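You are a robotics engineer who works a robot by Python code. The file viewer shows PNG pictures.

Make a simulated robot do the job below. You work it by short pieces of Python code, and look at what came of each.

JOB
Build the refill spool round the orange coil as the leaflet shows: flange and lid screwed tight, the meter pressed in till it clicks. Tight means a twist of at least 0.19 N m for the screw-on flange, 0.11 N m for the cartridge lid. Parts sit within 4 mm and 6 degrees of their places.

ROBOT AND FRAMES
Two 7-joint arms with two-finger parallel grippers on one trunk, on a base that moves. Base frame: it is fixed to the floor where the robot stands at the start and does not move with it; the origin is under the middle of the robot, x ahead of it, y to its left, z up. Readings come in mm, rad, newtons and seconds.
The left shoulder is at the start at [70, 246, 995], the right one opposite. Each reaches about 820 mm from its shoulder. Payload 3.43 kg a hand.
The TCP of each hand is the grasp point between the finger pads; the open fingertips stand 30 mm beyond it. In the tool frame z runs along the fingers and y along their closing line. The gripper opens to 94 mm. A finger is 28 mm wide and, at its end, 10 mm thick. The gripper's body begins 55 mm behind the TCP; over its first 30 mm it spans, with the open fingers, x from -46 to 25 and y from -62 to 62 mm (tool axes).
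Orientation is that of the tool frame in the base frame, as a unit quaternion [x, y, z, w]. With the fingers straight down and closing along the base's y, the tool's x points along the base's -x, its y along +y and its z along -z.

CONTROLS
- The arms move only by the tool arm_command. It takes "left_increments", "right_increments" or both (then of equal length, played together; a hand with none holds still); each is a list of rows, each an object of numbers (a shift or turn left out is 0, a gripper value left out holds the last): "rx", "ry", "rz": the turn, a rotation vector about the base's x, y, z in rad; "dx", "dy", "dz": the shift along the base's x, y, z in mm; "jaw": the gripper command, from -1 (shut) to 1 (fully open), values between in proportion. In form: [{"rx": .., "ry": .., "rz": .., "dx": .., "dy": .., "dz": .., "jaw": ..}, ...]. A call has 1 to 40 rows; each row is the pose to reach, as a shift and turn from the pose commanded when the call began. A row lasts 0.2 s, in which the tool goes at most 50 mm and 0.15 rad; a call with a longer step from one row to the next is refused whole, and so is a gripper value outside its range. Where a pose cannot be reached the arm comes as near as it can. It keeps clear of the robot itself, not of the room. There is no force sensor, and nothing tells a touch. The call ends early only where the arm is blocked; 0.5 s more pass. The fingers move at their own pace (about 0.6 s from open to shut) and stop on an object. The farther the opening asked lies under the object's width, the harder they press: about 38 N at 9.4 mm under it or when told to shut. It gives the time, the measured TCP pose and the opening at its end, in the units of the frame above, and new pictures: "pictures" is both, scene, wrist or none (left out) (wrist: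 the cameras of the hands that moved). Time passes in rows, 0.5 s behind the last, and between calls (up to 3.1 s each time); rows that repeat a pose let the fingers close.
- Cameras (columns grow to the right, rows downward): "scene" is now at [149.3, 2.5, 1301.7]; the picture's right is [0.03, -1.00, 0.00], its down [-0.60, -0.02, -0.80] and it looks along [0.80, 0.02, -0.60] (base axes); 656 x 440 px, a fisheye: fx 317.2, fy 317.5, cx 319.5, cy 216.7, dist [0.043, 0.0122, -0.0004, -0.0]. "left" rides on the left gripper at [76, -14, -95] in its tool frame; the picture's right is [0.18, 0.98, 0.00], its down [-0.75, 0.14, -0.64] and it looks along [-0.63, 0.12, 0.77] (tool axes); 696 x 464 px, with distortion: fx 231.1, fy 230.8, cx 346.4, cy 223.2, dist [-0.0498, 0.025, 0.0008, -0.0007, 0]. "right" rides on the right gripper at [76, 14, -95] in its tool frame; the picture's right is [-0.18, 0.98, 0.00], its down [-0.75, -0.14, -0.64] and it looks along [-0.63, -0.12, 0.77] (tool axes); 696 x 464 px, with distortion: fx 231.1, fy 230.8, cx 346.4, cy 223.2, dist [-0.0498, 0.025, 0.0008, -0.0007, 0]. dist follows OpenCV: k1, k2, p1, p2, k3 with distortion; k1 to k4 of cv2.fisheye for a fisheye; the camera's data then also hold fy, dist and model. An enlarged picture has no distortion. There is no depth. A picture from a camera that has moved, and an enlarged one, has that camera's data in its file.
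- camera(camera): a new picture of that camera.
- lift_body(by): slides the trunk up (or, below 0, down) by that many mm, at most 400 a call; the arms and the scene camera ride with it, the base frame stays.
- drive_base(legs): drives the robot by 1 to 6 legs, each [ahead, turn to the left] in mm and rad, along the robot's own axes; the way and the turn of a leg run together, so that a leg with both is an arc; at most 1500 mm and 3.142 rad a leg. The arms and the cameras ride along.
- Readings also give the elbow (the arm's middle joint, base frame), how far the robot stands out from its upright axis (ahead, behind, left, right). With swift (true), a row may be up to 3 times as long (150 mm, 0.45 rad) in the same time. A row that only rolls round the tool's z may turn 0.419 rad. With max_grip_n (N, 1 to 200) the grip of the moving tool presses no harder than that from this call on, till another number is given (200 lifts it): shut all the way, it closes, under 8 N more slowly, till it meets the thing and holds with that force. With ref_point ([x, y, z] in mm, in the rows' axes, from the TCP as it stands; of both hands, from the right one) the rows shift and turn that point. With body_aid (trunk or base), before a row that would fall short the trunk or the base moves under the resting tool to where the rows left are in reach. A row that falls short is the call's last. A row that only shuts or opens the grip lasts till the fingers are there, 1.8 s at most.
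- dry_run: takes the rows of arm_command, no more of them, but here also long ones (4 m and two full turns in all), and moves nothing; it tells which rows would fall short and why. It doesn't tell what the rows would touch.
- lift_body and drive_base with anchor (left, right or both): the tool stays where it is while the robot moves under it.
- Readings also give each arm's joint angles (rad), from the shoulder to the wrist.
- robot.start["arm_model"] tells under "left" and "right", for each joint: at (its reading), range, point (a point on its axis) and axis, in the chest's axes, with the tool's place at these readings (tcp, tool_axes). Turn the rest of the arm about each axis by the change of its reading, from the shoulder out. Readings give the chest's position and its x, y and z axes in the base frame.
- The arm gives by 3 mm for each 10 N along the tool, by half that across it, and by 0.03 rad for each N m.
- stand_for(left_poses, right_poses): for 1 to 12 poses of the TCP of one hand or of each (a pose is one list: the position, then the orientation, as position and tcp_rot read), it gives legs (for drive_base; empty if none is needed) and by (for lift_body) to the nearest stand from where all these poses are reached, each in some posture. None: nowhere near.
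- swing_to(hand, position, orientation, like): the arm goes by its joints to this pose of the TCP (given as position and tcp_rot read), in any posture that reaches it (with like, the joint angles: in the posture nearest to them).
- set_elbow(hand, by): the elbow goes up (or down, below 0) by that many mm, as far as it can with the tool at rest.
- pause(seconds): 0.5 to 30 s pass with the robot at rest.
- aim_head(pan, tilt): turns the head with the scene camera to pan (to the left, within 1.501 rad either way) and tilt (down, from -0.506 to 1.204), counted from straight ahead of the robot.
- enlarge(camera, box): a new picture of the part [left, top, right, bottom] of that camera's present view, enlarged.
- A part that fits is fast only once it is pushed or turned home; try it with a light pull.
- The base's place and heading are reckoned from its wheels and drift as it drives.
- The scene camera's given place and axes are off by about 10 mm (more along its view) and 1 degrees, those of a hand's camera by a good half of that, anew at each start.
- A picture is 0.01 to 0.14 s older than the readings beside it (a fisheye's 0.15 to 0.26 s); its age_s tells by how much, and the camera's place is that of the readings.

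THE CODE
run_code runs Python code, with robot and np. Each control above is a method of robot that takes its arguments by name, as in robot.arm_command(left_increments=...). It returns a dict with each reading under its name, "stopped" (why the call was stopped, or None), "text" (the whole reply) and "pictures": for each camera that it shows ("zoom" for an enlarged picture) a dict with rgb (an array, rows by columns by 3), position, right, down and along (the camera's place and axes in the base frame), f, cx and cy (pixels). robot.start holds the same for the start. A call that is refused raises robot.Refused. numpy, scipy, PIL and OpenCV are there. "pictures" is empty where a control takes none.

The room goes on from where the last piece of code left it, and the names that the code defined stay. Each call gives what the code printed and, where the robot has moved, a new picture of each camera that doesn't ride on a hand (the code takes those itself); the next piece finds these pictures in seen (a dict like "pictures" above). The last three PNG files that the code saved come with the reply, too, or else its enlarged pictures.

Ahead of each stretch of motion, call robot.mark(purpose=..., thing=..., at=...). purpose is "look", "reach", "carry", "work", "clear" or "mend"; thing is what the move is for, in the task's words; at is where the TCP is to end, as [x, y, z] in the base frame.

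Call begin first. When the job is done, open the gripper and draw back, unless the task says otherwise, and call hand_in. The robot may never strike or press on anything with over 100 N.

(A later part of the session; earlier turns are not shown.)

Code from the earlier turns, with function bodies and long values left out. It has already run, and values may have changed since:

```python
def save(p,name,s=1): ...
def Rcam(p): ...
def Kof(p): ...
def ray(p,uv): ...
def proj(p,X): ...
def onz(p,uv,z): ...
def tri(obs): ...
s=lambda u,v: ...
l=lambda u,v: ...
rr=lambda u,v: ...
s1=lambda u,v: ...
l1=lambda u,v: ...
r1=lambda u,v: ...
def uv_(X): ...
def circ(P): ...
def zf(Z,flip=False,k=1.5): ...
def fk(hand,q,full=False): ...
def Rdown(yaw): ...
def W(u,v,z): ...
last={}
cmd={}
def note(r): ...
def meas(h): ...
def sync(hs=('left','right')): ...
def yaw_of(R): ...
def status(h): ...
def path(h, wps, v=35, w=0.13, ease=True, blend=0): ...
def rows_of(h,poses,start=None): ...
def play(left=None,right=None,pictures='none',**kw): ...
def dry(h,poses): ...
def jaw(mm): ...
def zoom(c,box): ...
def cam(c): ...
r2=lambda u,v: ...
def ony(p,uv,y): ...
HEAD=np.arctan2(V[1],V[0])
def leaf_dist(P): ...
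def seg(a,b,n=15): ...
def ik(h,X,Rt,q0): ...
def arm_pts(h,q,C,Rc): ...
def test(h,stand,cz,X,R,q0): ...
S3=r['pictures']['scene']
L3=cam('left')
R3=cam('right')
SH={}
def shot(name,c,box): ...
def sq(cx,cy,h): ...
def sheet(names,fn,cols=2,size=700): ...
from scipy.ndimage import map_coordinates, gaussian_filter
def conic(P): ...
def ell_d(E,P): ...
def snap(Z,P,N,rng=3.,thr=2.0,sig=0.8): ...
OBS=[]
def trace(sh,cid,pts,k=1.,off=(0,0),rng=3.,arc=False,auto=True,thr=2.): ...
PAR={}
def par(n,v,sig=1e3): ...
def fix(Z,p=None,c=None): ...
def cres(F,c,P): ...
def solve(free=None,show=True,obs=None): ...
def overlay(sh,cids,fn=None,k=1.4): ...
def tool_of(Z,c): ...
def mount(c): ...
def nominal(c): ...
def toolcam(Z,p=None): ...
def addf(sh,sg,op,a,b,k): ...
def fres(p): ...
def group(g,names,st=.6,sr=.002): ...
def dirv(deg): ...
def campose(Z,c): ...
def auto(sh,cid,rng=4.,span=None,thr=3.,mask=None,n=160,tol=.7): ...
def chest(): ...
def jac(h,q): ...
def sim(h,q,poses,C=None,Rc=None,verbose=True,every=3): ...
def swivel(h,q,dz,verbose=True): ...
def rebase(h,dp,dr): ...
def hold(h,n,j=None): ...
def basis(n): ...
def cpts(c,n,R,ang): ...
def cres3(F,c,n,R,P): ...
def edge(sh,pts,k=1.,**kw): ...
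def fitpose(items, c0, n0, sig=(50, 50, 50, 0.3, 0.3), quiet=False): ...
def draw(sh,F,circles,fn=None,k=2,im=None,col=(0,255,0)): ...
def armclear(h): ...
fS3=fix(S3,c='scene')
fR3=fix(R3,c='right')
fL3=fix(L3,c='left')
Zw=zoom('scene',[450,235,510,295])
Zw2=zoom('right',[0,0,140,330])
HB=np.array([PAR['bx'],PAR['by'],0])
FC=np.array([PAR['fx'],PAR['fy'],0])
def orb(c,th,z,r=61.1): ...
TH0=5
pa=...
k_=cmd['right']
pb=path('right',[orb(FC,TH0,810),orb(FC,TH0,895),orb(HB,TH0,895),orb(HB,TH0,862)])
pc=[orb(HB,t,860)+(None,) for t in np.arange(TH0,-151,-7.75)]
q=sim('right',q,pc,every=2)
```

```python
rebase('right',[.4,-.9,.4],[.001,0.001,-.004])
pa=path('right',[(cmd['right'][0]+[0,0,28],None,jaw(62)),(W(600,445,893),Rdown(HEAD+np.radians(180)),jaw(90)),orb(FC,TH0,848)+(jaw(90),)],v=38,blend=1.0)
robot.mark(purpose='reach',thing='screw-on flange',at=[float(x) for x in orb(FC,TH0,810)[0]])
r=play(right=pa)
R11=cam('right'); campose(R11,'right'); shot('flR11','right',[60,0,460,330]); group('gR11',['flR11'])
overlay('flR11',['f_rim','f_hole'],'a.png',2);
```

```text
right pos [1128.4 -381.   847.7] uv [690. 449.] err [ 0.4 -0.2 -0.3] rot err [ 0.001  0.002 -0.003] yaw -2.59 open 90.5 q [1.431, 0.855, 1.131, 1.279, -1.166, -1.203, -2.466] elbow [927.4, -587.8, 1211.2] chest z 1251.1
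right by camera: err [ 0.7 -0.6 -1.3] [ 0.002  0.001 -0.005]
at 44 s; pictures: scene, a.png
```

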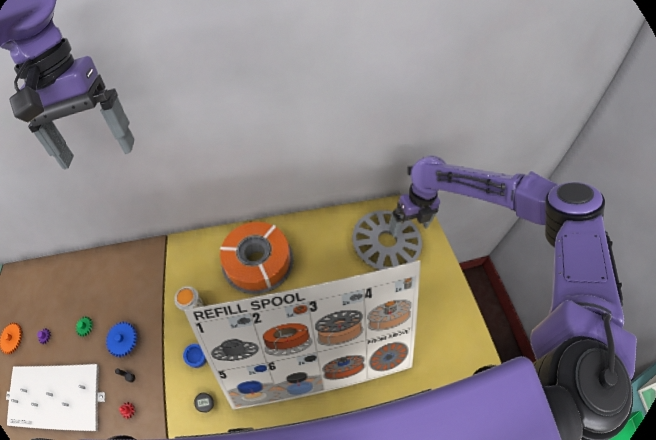

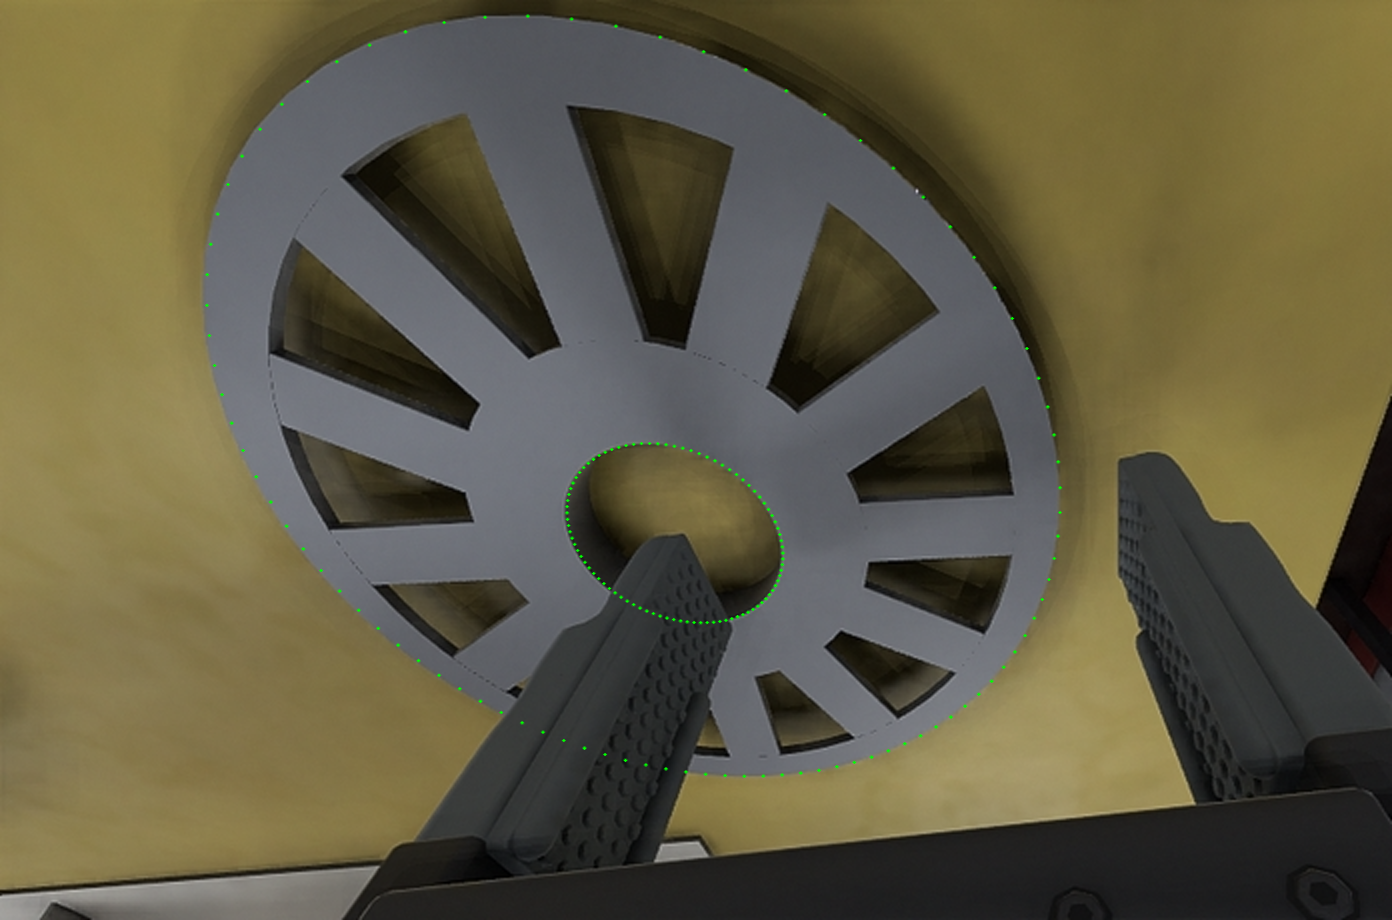

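```python
rebase('right',[.5,-.4,-.6],[.0015,0.0015,-.004])
g=orb(FC,TH0,811)
r=play(right=path('right',[g+(jaw(88),)],v=11))
dz=last['right_position'][2]-811
if not r['stopped'] and abs(dz)<2.5:
    r=play(right=hold('right',2,-1))
    if 72<last['right_opening']<80:
        robot.mark(purpose='carry',thing='screw-on flange',at=[float(x) for x in orb(HB,TH0,862)[0]])
        r=play(right=path('right',[(g[0]+[0,0,20],None),(g[0]-dirv(0)*25+[0,0,75],None)],v=16,blend=1))
R12=cam('right'); campose(R12,'right'); shot('flR12','right',[60,0,460,330]); save(SH['flR12'],'a.png',2)
```

```text
right pos [1127.7 -380.8  811.7] uv [689. 448.] err [-0.3 -0.   0.7] rot err [0.001 0.002 0.003] yaw -2.584 open 88.3 q [1.36, 0.792, 1.119, 1.182, -1.169, -1.124, -2.527] elbow [928.6, -571.7, 1191.8] chest z 1251.2
right pos [1127.9 -380.6  811.7] uv [689. 449.] err [-0.1  0.2  0.7] rot err [0.001 0.002 0.003] yaw -2.584 open 73.2 q [1.36, 0.791, 1.119, 1.18, -1.168, -1.124, -2.529] elbow [928.6, -571.7, 1191.8] chest z 1251.1
right pos [1116.8 -359.6  885.4] uv [666. 448.] err [ 0.  -1.1 -0.6] rot err [-0.002  0.001  0.003] yaw -2.585 open 73.2 q [1.522, 0.871, 1.122, 1.396, -1.159, -1.281, -2.349] elbow [929.7, -591.1, 1229.3] chest z 1253.3
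right by camera: err [-0.9 -1.1 -1.5] [-0.003 -0.002  0.003]
at 49 s; pictures: scene, a.png
```

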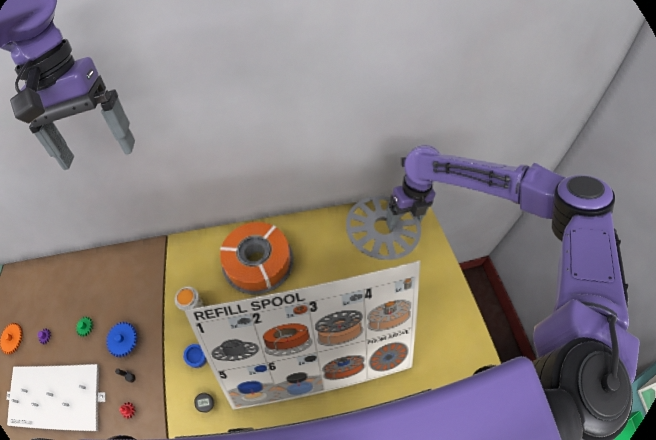

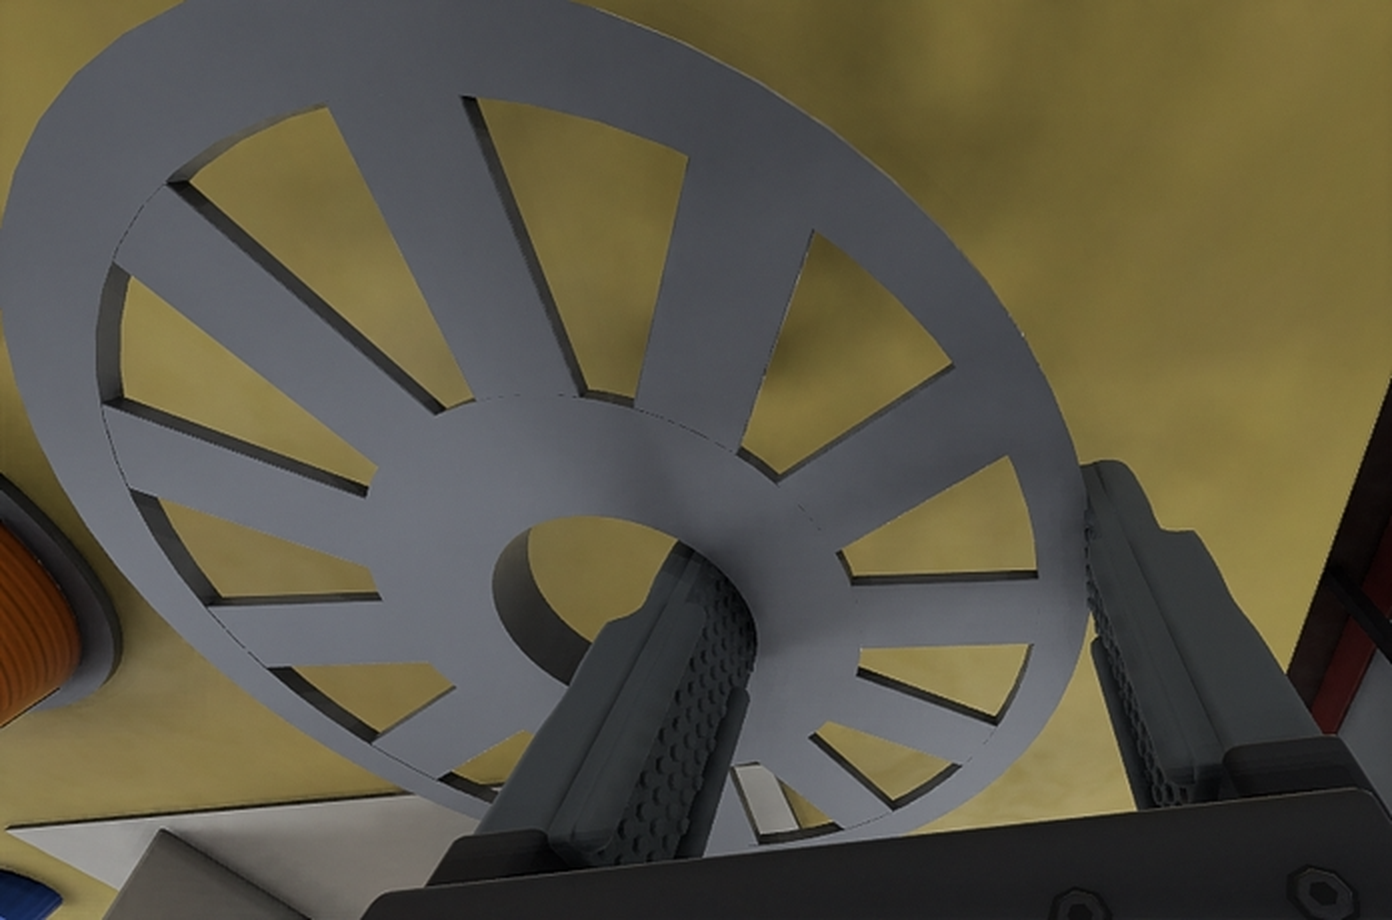

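```python
Ft=toolcam(SH['flR12'])
e1=edge('flR12',[(580,3),(700,52),(830,137),(950,245),(1040,370),(1078,460)],2,arc=True,rng=2.5)
e2=edge('flR12',[(170,3),(80,75),(20,170),(2,280),(30,420),(120,580),(240,695),(360,772),(470,822)],2,arc=True,rng=2.5)
e3=edge('flR12',[(565,686),(520,648),(493,585),(510,541),(570,515),(640,522),(700,552),(745,600)],2,arc=True,rng=2.5)
e4=edge('flR12',[(1088,630),(1060,710),(1010,775),(930,825)],2,auto=False)
cF,nF=fitpose([(Ft,0,PAR['Rf'],np.r_[e1,e2]),(Ft,0,PAR['Rfh'],e3)],[0,-61,18],[0,0,-1])
e5=edge('flR12',[(528,535),(530,570),(548,608),(570,632),(590,645)],2,auto=False)
for h in (14,15,16): print(h,cres3(Ft,cF-nF*h,nF,27.1,e5).round(1))
draw('flR12',Ft,[(cF,nF,98.9),(cF,nF,27.1),(cF-nF*15.3,nF,27.1)],'a.png');
shot('hubS12','scene',sq(258,258,44)); overlay('hubS12',['h_in','h_bore','b_rim'],'b.png');
```

```text
94 rms 0.3; 79 rms 0.11; 
centre [  0.27 -60.83  18.14] normal [ 0.  0. -1.] sd [0.051 0.071 0.135 0.002 0.002]
14 [ 0.2  0.8 -0.1 -0.6 -0.1]
15 [-0.6 -0.6 -1.6 -2.2 -1.7]
16 [-1.5 -2.  -3.1 -3.7 -3.2]
at 49 s; pictures: a.png, b.png
```

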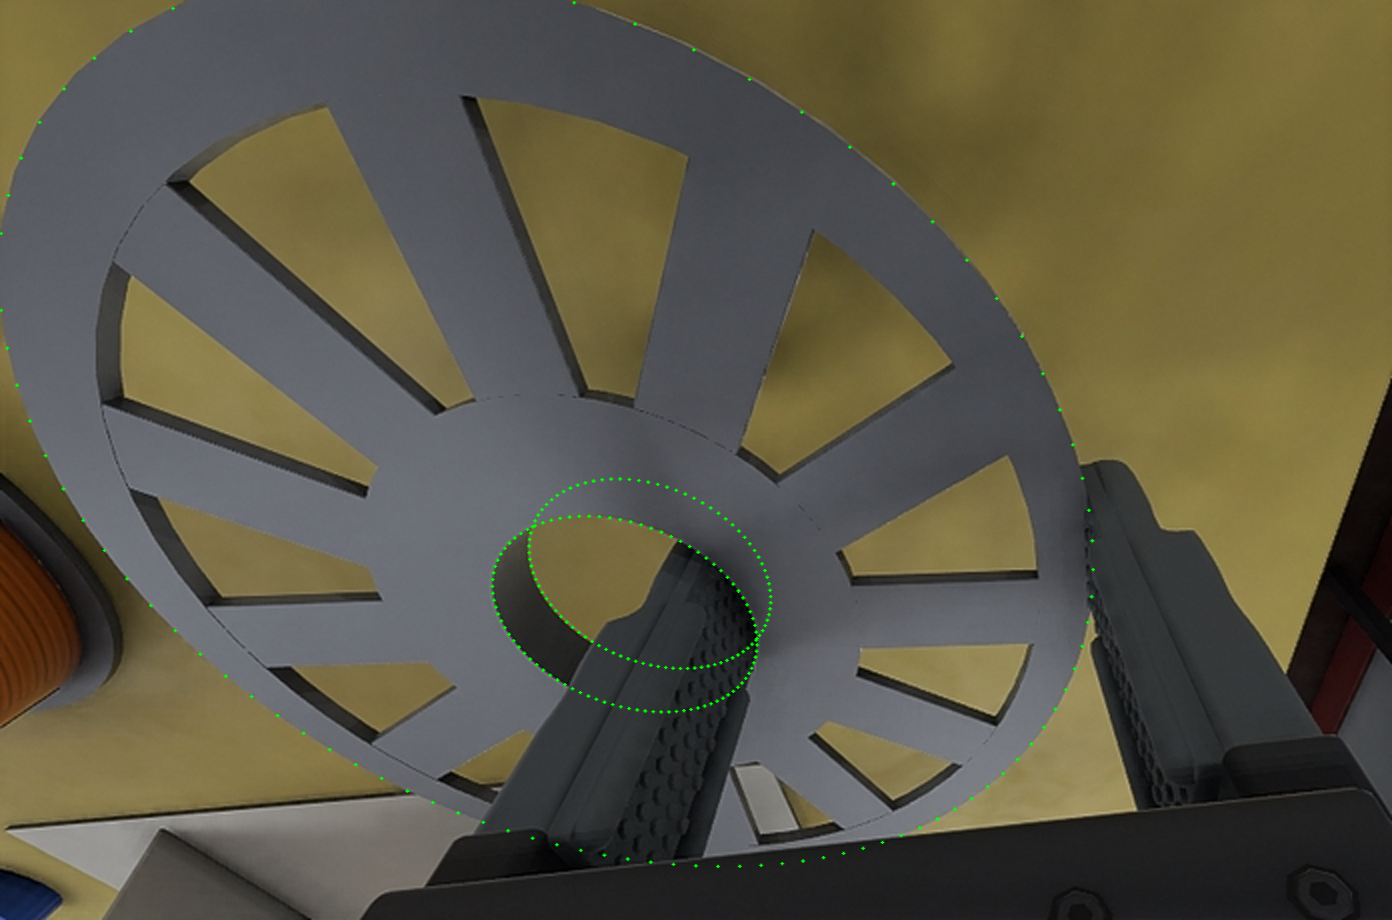

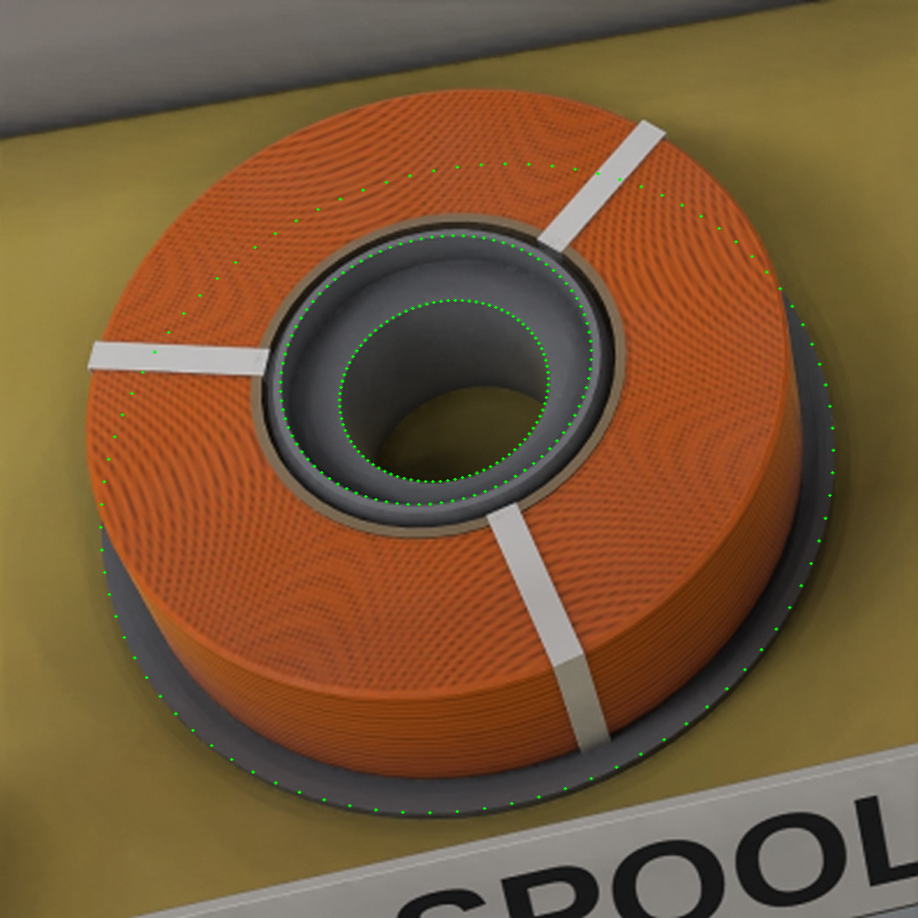

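```python
cF=np.array([0.27,-60.83,18.14])
def fpose(c,th,z,cF_=None):
    R=Rdown(HEAD+np.radians(th+180)); o=R.apply(cF if cF_ is None else cF_); return np.array([c[0]-o[0],c[1]-o[1],z]),R
rebase('right',[-.3,-.6,-.3],[-.0005,0.0005,.003])
g=fpose(HB,TH0,875)
ps=path('right',[(g[0]+dirv(0)*45+[0,0,13],g[1]),(g[0]+[0,0,8],None),g],v=32,blend=.6)
robot.mark(purpose='carry',thing='screw-on flange',at=[float(x) for x in fpose(HB,TH0,862)[0]])
r=play(right=ps); print(armclear('right'))
R13=cam('right'); campose(R13,'right'); shot('flR13','right',[60,0,460,330]); shot('flR13b','right',[185,165,305,265])
overlay('flR13',['b_rim','h_in','h_bore'],'a.png',2); overlay('flR13b',['h_in','h_bore','h_out'],'b.png',2)
shot('hubL13','left',sq(272,100,62)); overlay('hubL13',['b_rim','h_bore'],'c.png',2);
```

```text
right pos [972.9 -49.5 875. ] uv [324. 459.] err [-1.4  0.5  0. ] rot err [-0.002  0.001  0.001] yaw -2.587 open 73.2 q [1.414, -0.002, 1.175, 0.92, -1.066, -1.375, -1.906] elbow [887.3, -349.4, 1194.6] chest z 1251.5
133.0
right by camera: err [-1.  -0.6 -0.2] [-0.003 -0.002  0.003]
at 52 s; pictures: scene, a.png, b.png, c.png
```

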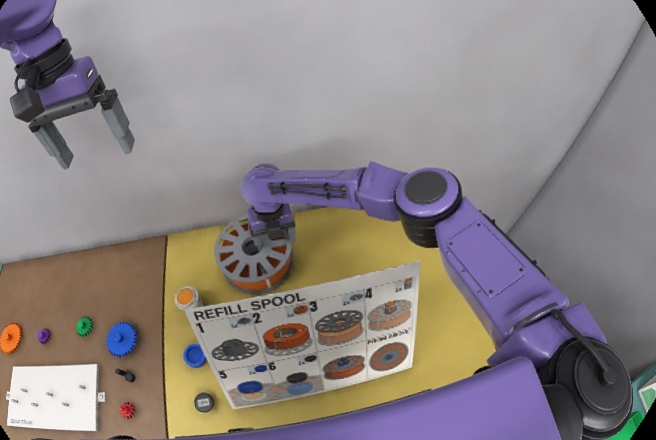

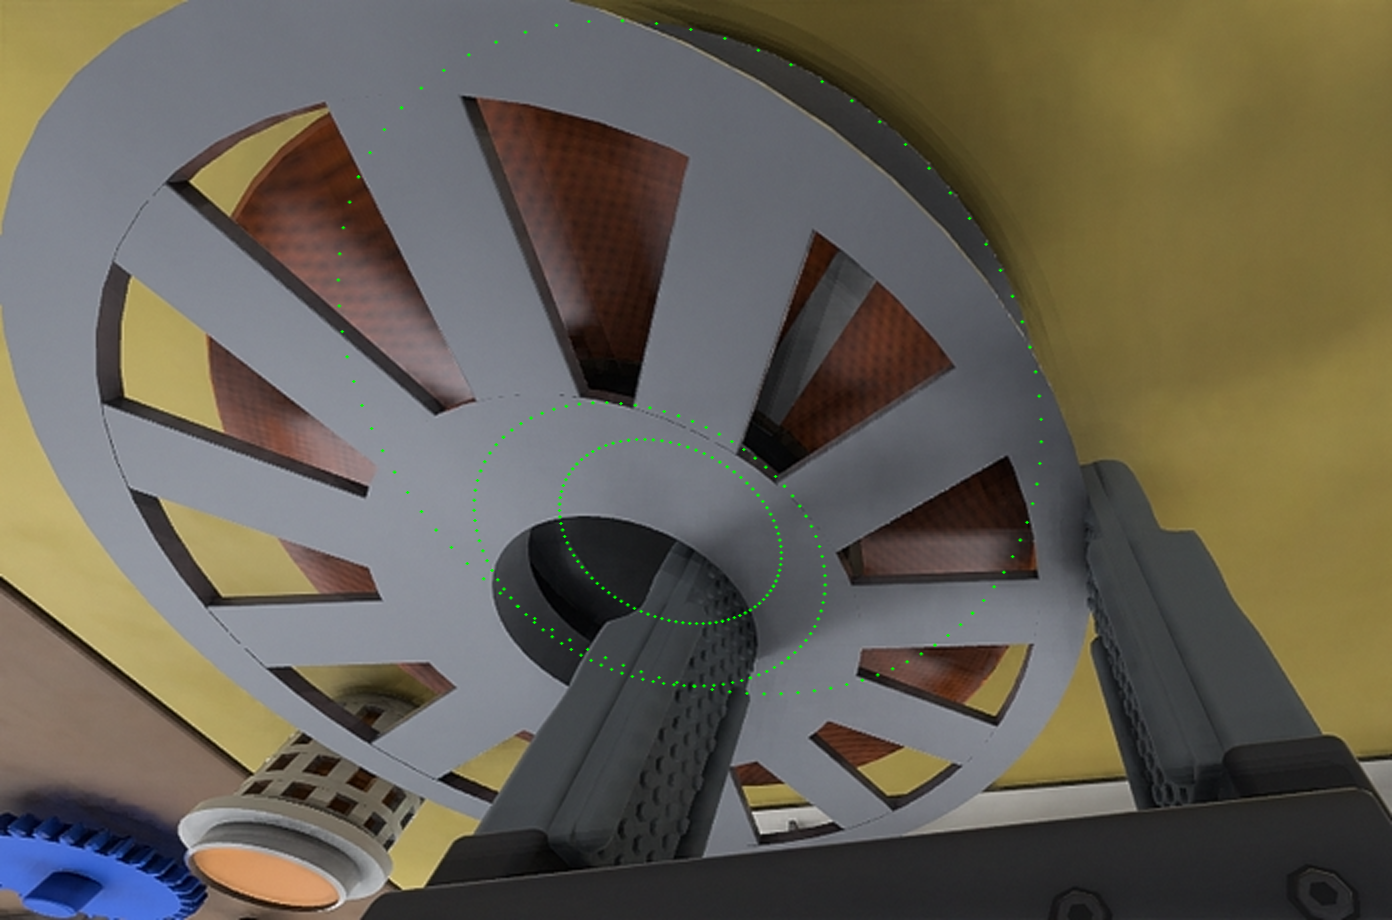

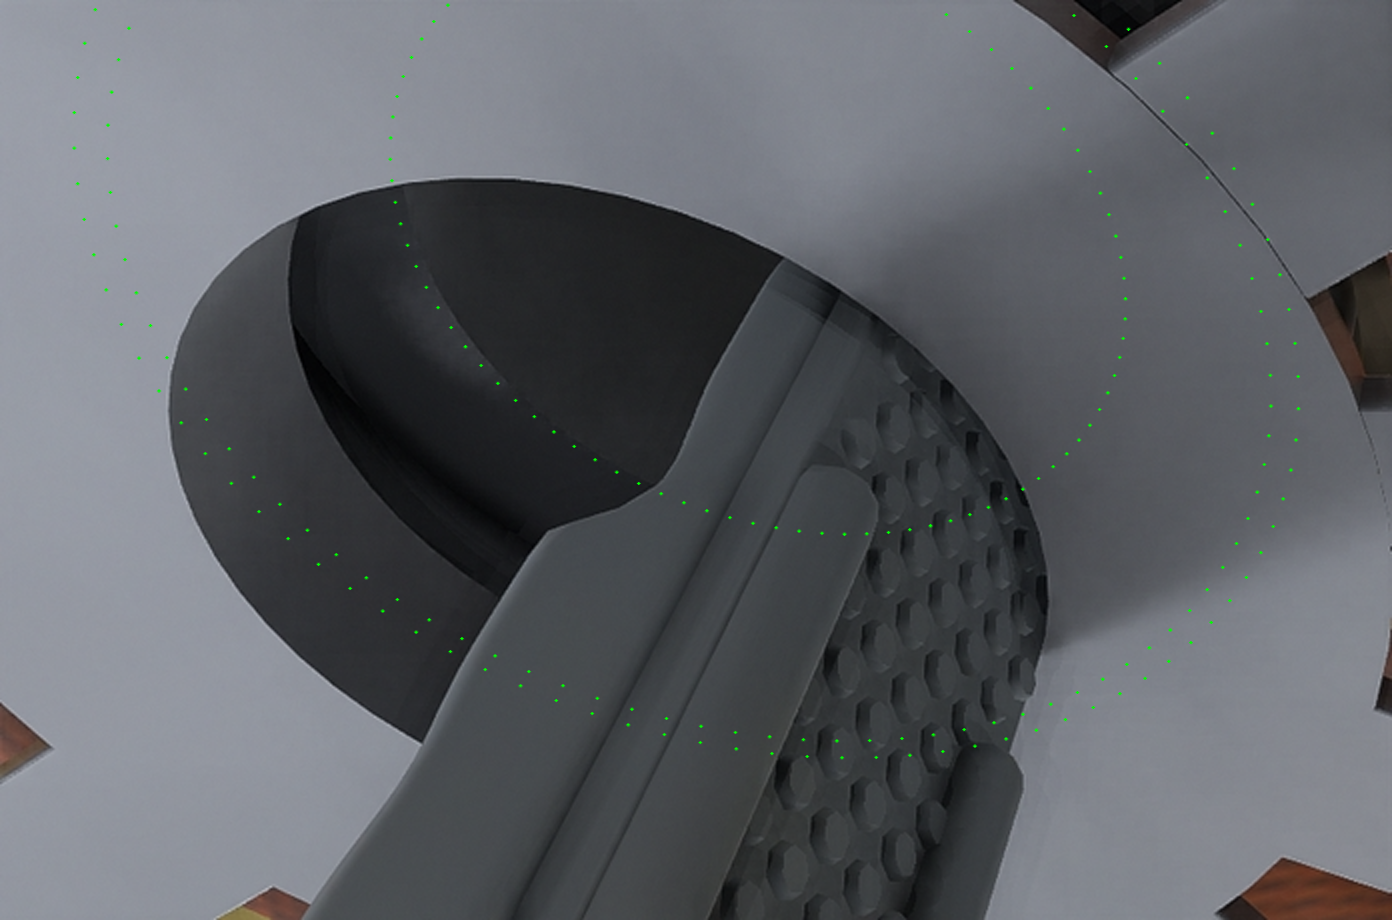

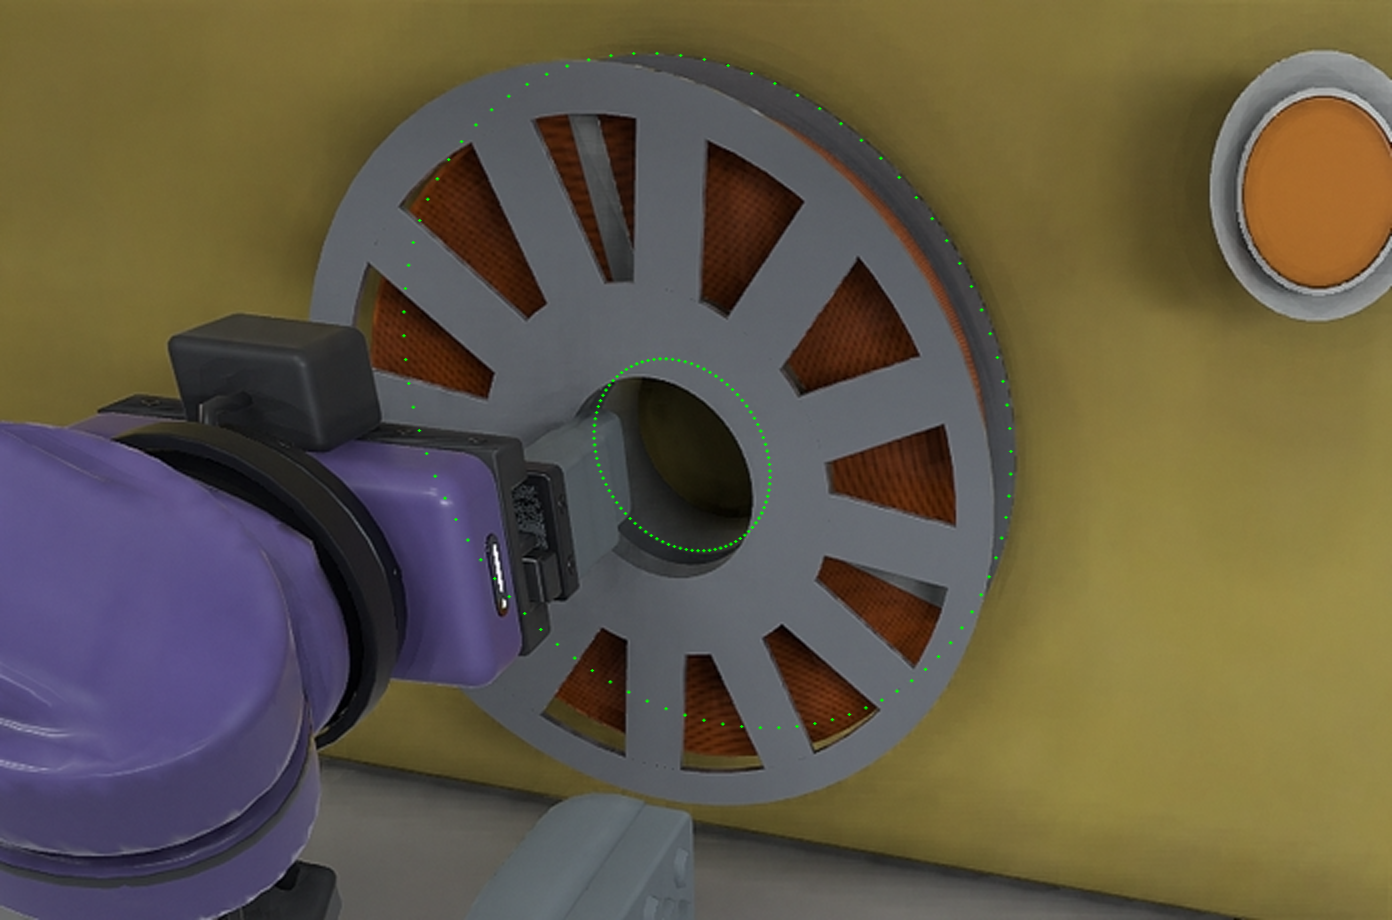

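```python
F1=toolcam(SH['flR13']);F2=toolcam(SH['flR13b'])
a1=edge('flR13',[(680,28),(760,50),(840,90),(910,145),(970,215),(1010,285),(1022,320)],2,arc=True,rng=2.5)
a2=edge('flR13b',[(405,192),(413,240),(435,295),(475,355),(530,410),(590,452),(645,482)],2,arc=True,rng=3,thr=.8)
t,Rt=tool_of(R13,'right'); n0=np.array([0.003,0,-1]); n0=Rt.T@[0,0,1]; c0=Rt.T@(HB+[0,0,PAR['zt']+PAR['Hh']]-t); print('expected',c0,n0)
for sz in (20,.7):
    ch,nh=fitpose([(F1,-PAR['Hh']+PAR['tb'],PAR['Rb'],a1),(F2,-12,PAR['Rbore'],a2)],c0,n0,sig=(20,20,sz,.002,.002))
print('stub bottom',cF+[0,0,14.5],'world shift',Rt@(ch-cF))
FL=fix(SH['hubL13'])
b1=edge('hubL13',[(640,55),(720,62),(800,96),(880,158),(945,240),(995,350),(1013,450),(1003,550)],2,arc=True,rng=2.)
b2=edge('hubL13',[(312,305),(350,190),(440,97),(560,60),(680,78)],2,auto=False)
b3=edge('hubL13',[(990,590),(950,690),(870,768),(740,804),(600,778),(480,698)],2,arc=True,rng=2.)
b4=edge('hubL13',[(615,555),(650,573),(690,577),(730,559),(752,505),(738,440),(700,395),(650,377),(612,383)],2,arc=True,rng=2.)
cb,_=fitpose([(FL,0,PAR['Rb'],b1)],HB+[0,0,782],[0,0,1],sig=(20,20,.1,.001,.001))
cc,_=fitpose([(FL,0,PAR['Rf'],np.r_[b2,b3]),(FL,0,PAR['Rfh'],b4)],t+Rt@cF,[0,0,1],sig=(20,20,1,.003,.003)); print('left cam: hub-flange',cb-cc)
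```

```text
expected [  1.582 -60.962  38.442] [ 0.     0.003 -1.   ]
79 rms 0.27; 14 rms 1.21; 
centre [  1.64 -60.24  38.53] normal [ 0.     0.003 -1.   ] sd [0.15  0.168 0.257 0.002 0.002]
79 rms 0.27; 14 rms 1.21; 
centre [  1.63 -60.23  38.52] normal [ 0.     0.003 -1.   ] sd [0.146 0.159 0.242 0.002 0.002]
stub bottom [  0.27 -60.83  32.64] world shift [  1.511   0.155 -20.377]
63 rms 0.38; 
centre [942.01   3.21 782.01] normal [ 0. -0.  1.] sd [0.1   0.157 0.1   0.001 0.001]
48 rms 0.2; 79 rms 0.16; 
centre [940.75   3.2  857.92] normal [-0.002 -0.002  1.   ] sd [0.216 0.113 0.524 0.003 0.003]
left cam: hub-flange [  1.256   0.015 -75.914]
at 52 s; pictures: none, as the robot has not moved
```

```python
rebase('right',[-1.3,-.1,-.1],[-.002,-0.0005,.001])
ps=path('right',[fpose(HB,TH0,872),fpose(HB,TH0,863)],v=3.2,ease=False)
r=play(right=ps)
def look_fl(tag,show=True):
    Rr=cam('right'); campose(Rr,'right'); shot('flR'+tag,'right',[60,0,460,330]); shot('flR'+tag+'b','right',[185,165,305,265]); shot('hubL'+tag,'left',sq(272,100,62))
    return Rr
R14=look_fl('14')
overlay('flR14',['b_rim'],'a.png',2); overlay('flR14b',['h_bore'],'b.png',2); overlay('hubL14',['b_rim','h_bore'],'c.png',2);
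```

```text
right pos [974.  -49.4 864.1] uv [324. 460.] err [-0.3  0.6  1.1] rot err [-0.    -0.     0.003] yaw -2.584 open 73.2 q [1.388, -0.019, 1.169, 0.876, -1.07, -1.356, -1.937] elbow [889.9, -345.5, 1186.2] chest z 1251.6
right by camera: err [0.4 1.8 2.5] [0.001 0.001 0.003]
at 53 s; pictures: scene, a.png, b.png, c.png
```

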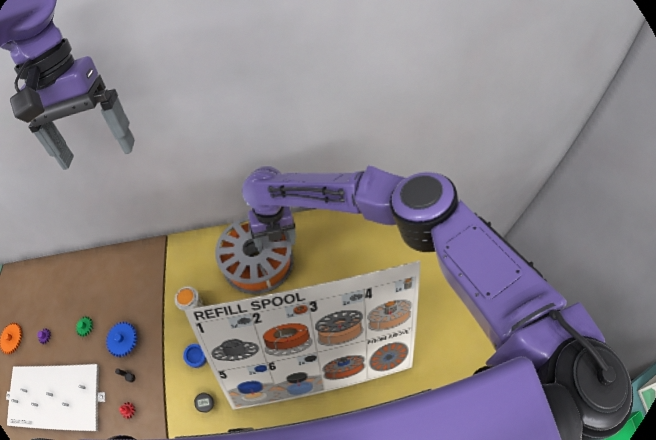

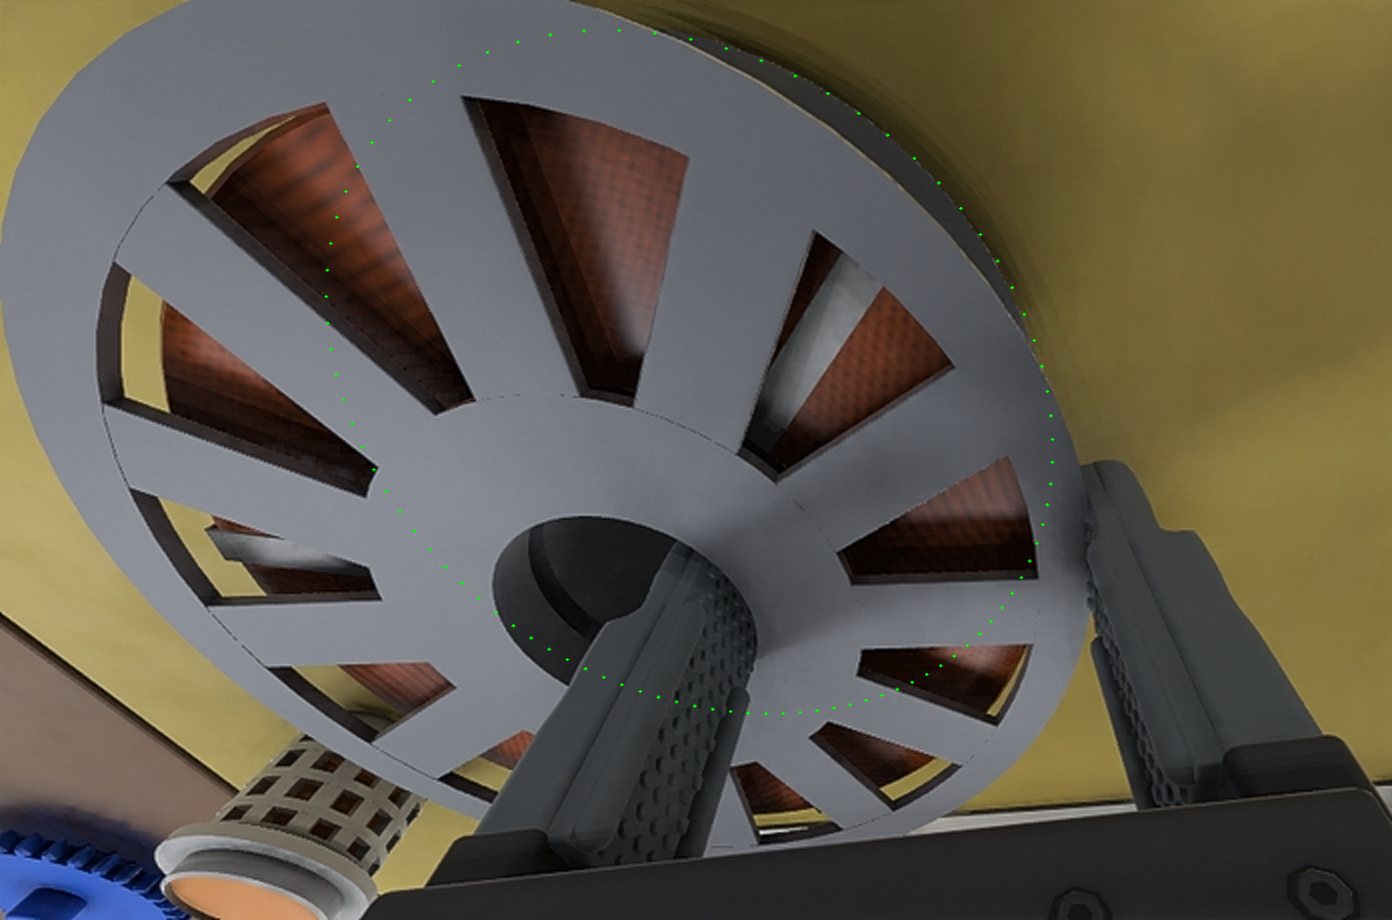

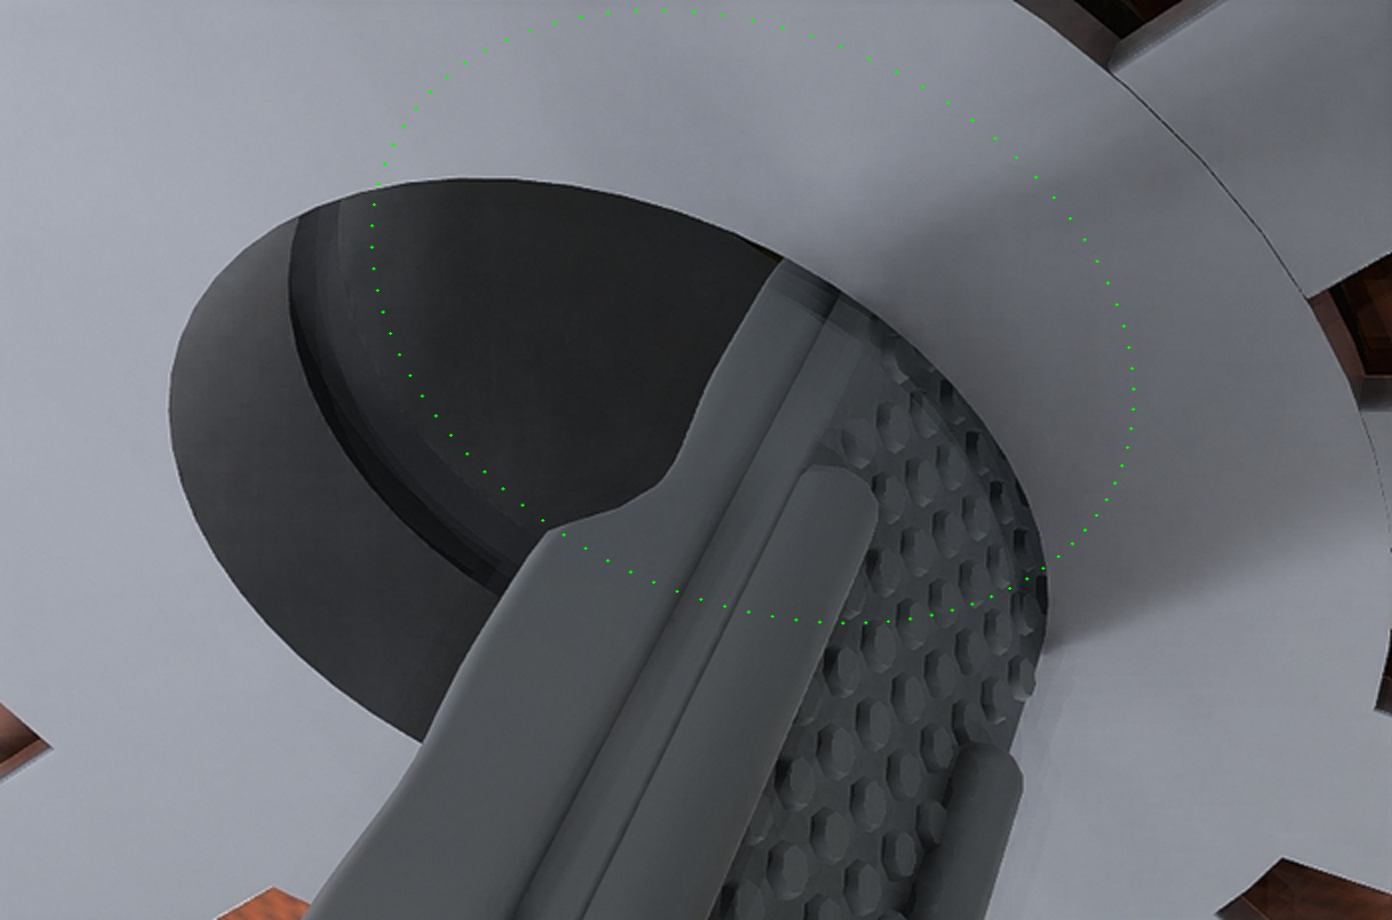

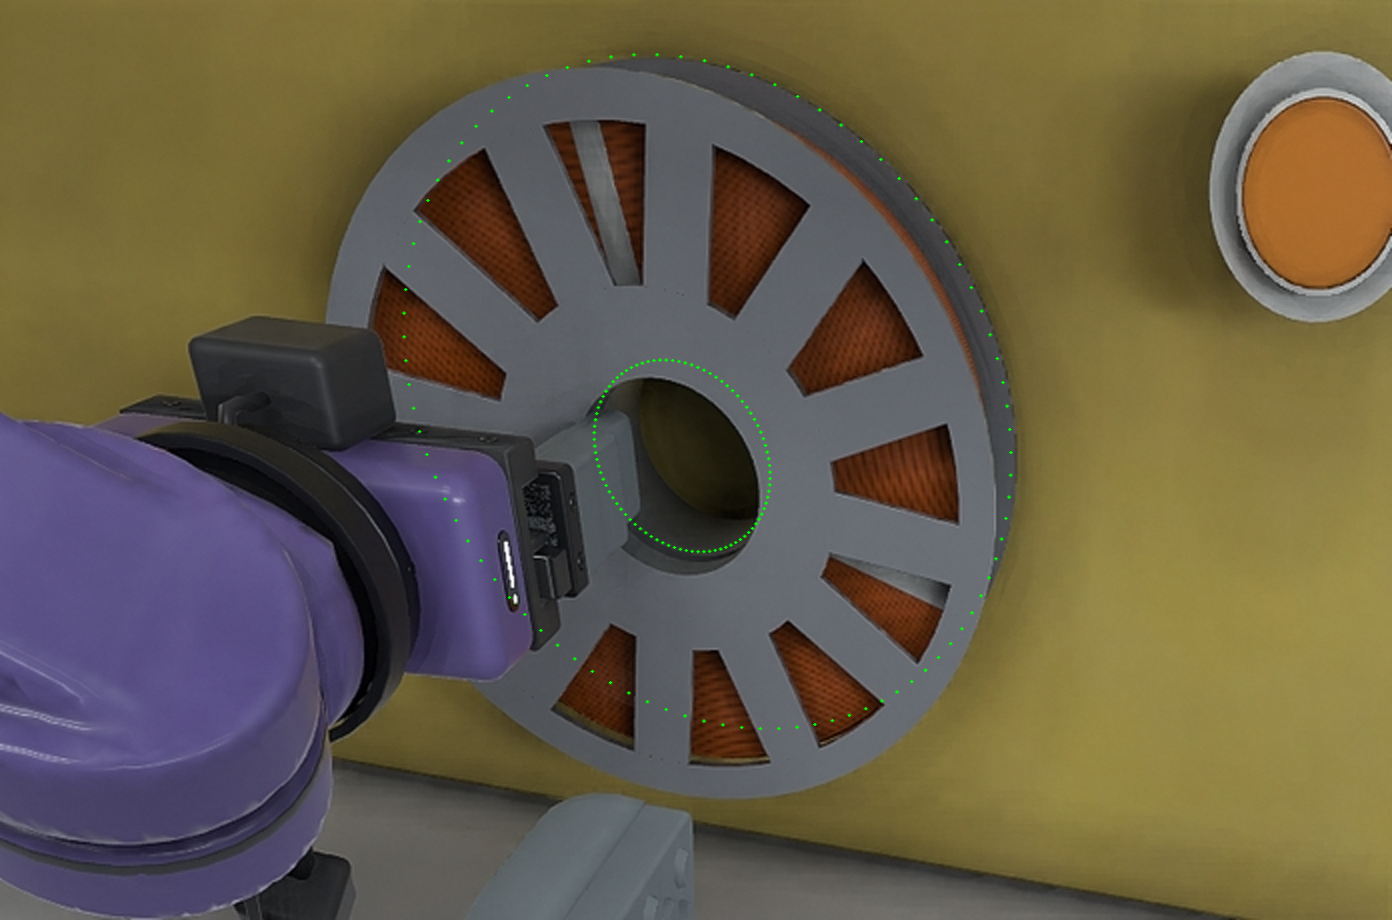

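```python
def boost(sh,fn,g=3.,k=2):
    a=SH[sh]['rgb'].astype(float); a=np.clip((a-15)*g,0,255).astype(np.uint8); save(a,fn,k)
boost('flR14b','a.png')
def gap_scan(sh,cF_,lo=0,hi=22,nrm=np.array([0,0,-1.])):
    # edge strength of the hub's bore edge seen through the flange hole, against its depth under the flange's top
    Z=SH[sh]; F=toolcam(Z); out=[]
    g=gaussian_filter(Z['rgb'].astype(float).mean(2),1.0); ang=np.radians(np.linspace(105,150,40))
    for d in np.arange(14+lo,14+hi,.25):
        c=cF_-nrm*d; A=proj(F,cpts(c,nrm,27.1,ang)); T=proj(F,cpts(c,nrm,27.1,ang+1e-3))-A; N=np.c_[T[:,1],-T[:,0]]/np.linalg.norm(T,axis=1)[:,None]
        s_=lambda P:map_coordinates(g,[P[:,1],P[:,0]],order=1)
        out.append((d,(s_(A+N)-s_(A-N)).mean()))
    return np.array(out),A
for sh in('flR13b','flR14b'):
    o,A=gap_scan(sh,cF); print(A[[0,-1]]*2); print(' '.join(f'{d:.2f}:{v:.1f}' for d,v in o if abs(v)>.8))
```

```text
[[528.91  373.696]
 [761.794 505.172]]
14.75:-2.5 15.00:-5.8 15.25:-3.9 19.25:-1.1 19.50:-1.2 19.75:-1.1 20.00:-1.0 20.25:-1.0 20.50:-1.0 20.75:-0.9 22.50:0.8 22.75:0.9 33.25:0.9 33.50:1.3 33.75:0.8
[[528.91  373.696]
 [761.794 505.172]]
14.75:-2.5 15.00:-5.7 15.25:-3.7 17.25:0.9 17.50:1.0 17.75:0.9 18.00:0.9 18.50:0.8 18.75:1.3 19.00:0.8
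at 53 s; pictures: a.png
```

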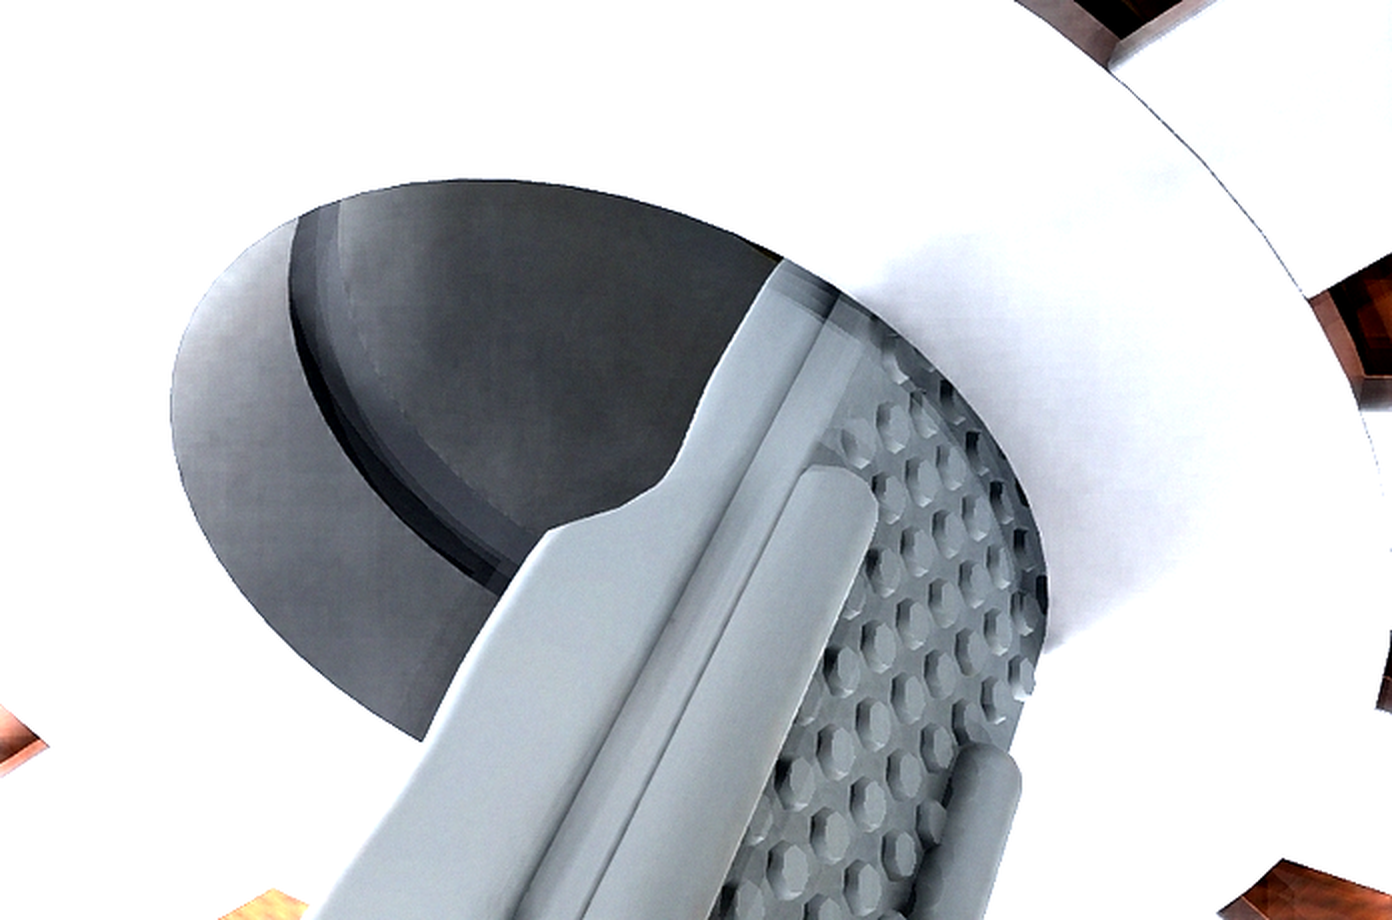

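```python
def arc(c,t0,t1,z0,z1,step=7.6,j=None,cF_=None):
    n=int(np.ceil(abs(t1-t0)/step))+1; w=np.ones(n); w[[0,-1]]=.5; s_=np.cumsum(w)/w.sum()
    return [fpose(c,t0+(t1-t0)*x,z0+(z1-z0)*x,cF_)+(j,) for x in s_]
TH1=-130
ps=[fpose(HB,TH0,861.5)+(None,)]+arc(HB,TH0,TH1,861.5,860)
robot.mark(purpose='work',thing='screw-on flange',at=[float(x) for x in ps[-1][0]])
r=play(right=ps); print(armclear('right'))
R15=look_fl('15')
overlay('flR15',['b_rim'],'a.png',2); boost('flR15b','b.png'); overlay('hubL15',['b_rim','h_bore'],'c.png',2)
o,A=gap_scan('flR15b',cF); print(' '.join(f'{d:.2f}:{v:.1f}' for d,v in o if abs(v)>.8))
```

```text
right pos [884.7  15.9 862.8] uv [226. 410.] err [ 1.4 -0.2  2.8] rot err [-0.003 -0.002 -0.001] yaw 1.338 open 73.2 q [1.454, -0.353, 0.86, 0.731, -0.77, -1.243, 0.478] elbow [826.6, -280.4, 1204.5] chest z 1255.9
116.0
right by camera: err [0.2 0.7 3.9] [-0.004 -0.003  0.002]
14.50:-0.9 14.75:-5.9 15.00:-12.6 15.25:-8.4 15.50:-0.9 16.50:1.3 16.75:1.9 17.00:2.3 17.25:2.6 17.50:2.6 17.75:2.5 18.00:2.5 18.25:2.1 18.50:1.9 18.75:1.9 19.00:1.3 29.25:-0.9 29.50:-0.9 30.50:-0.9 30.75:-0.8 32.50:-0.8 32.75:-0.9 33.00:-0.8
at 58 s; pictures: scene, a.png, b.png, c.png
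```

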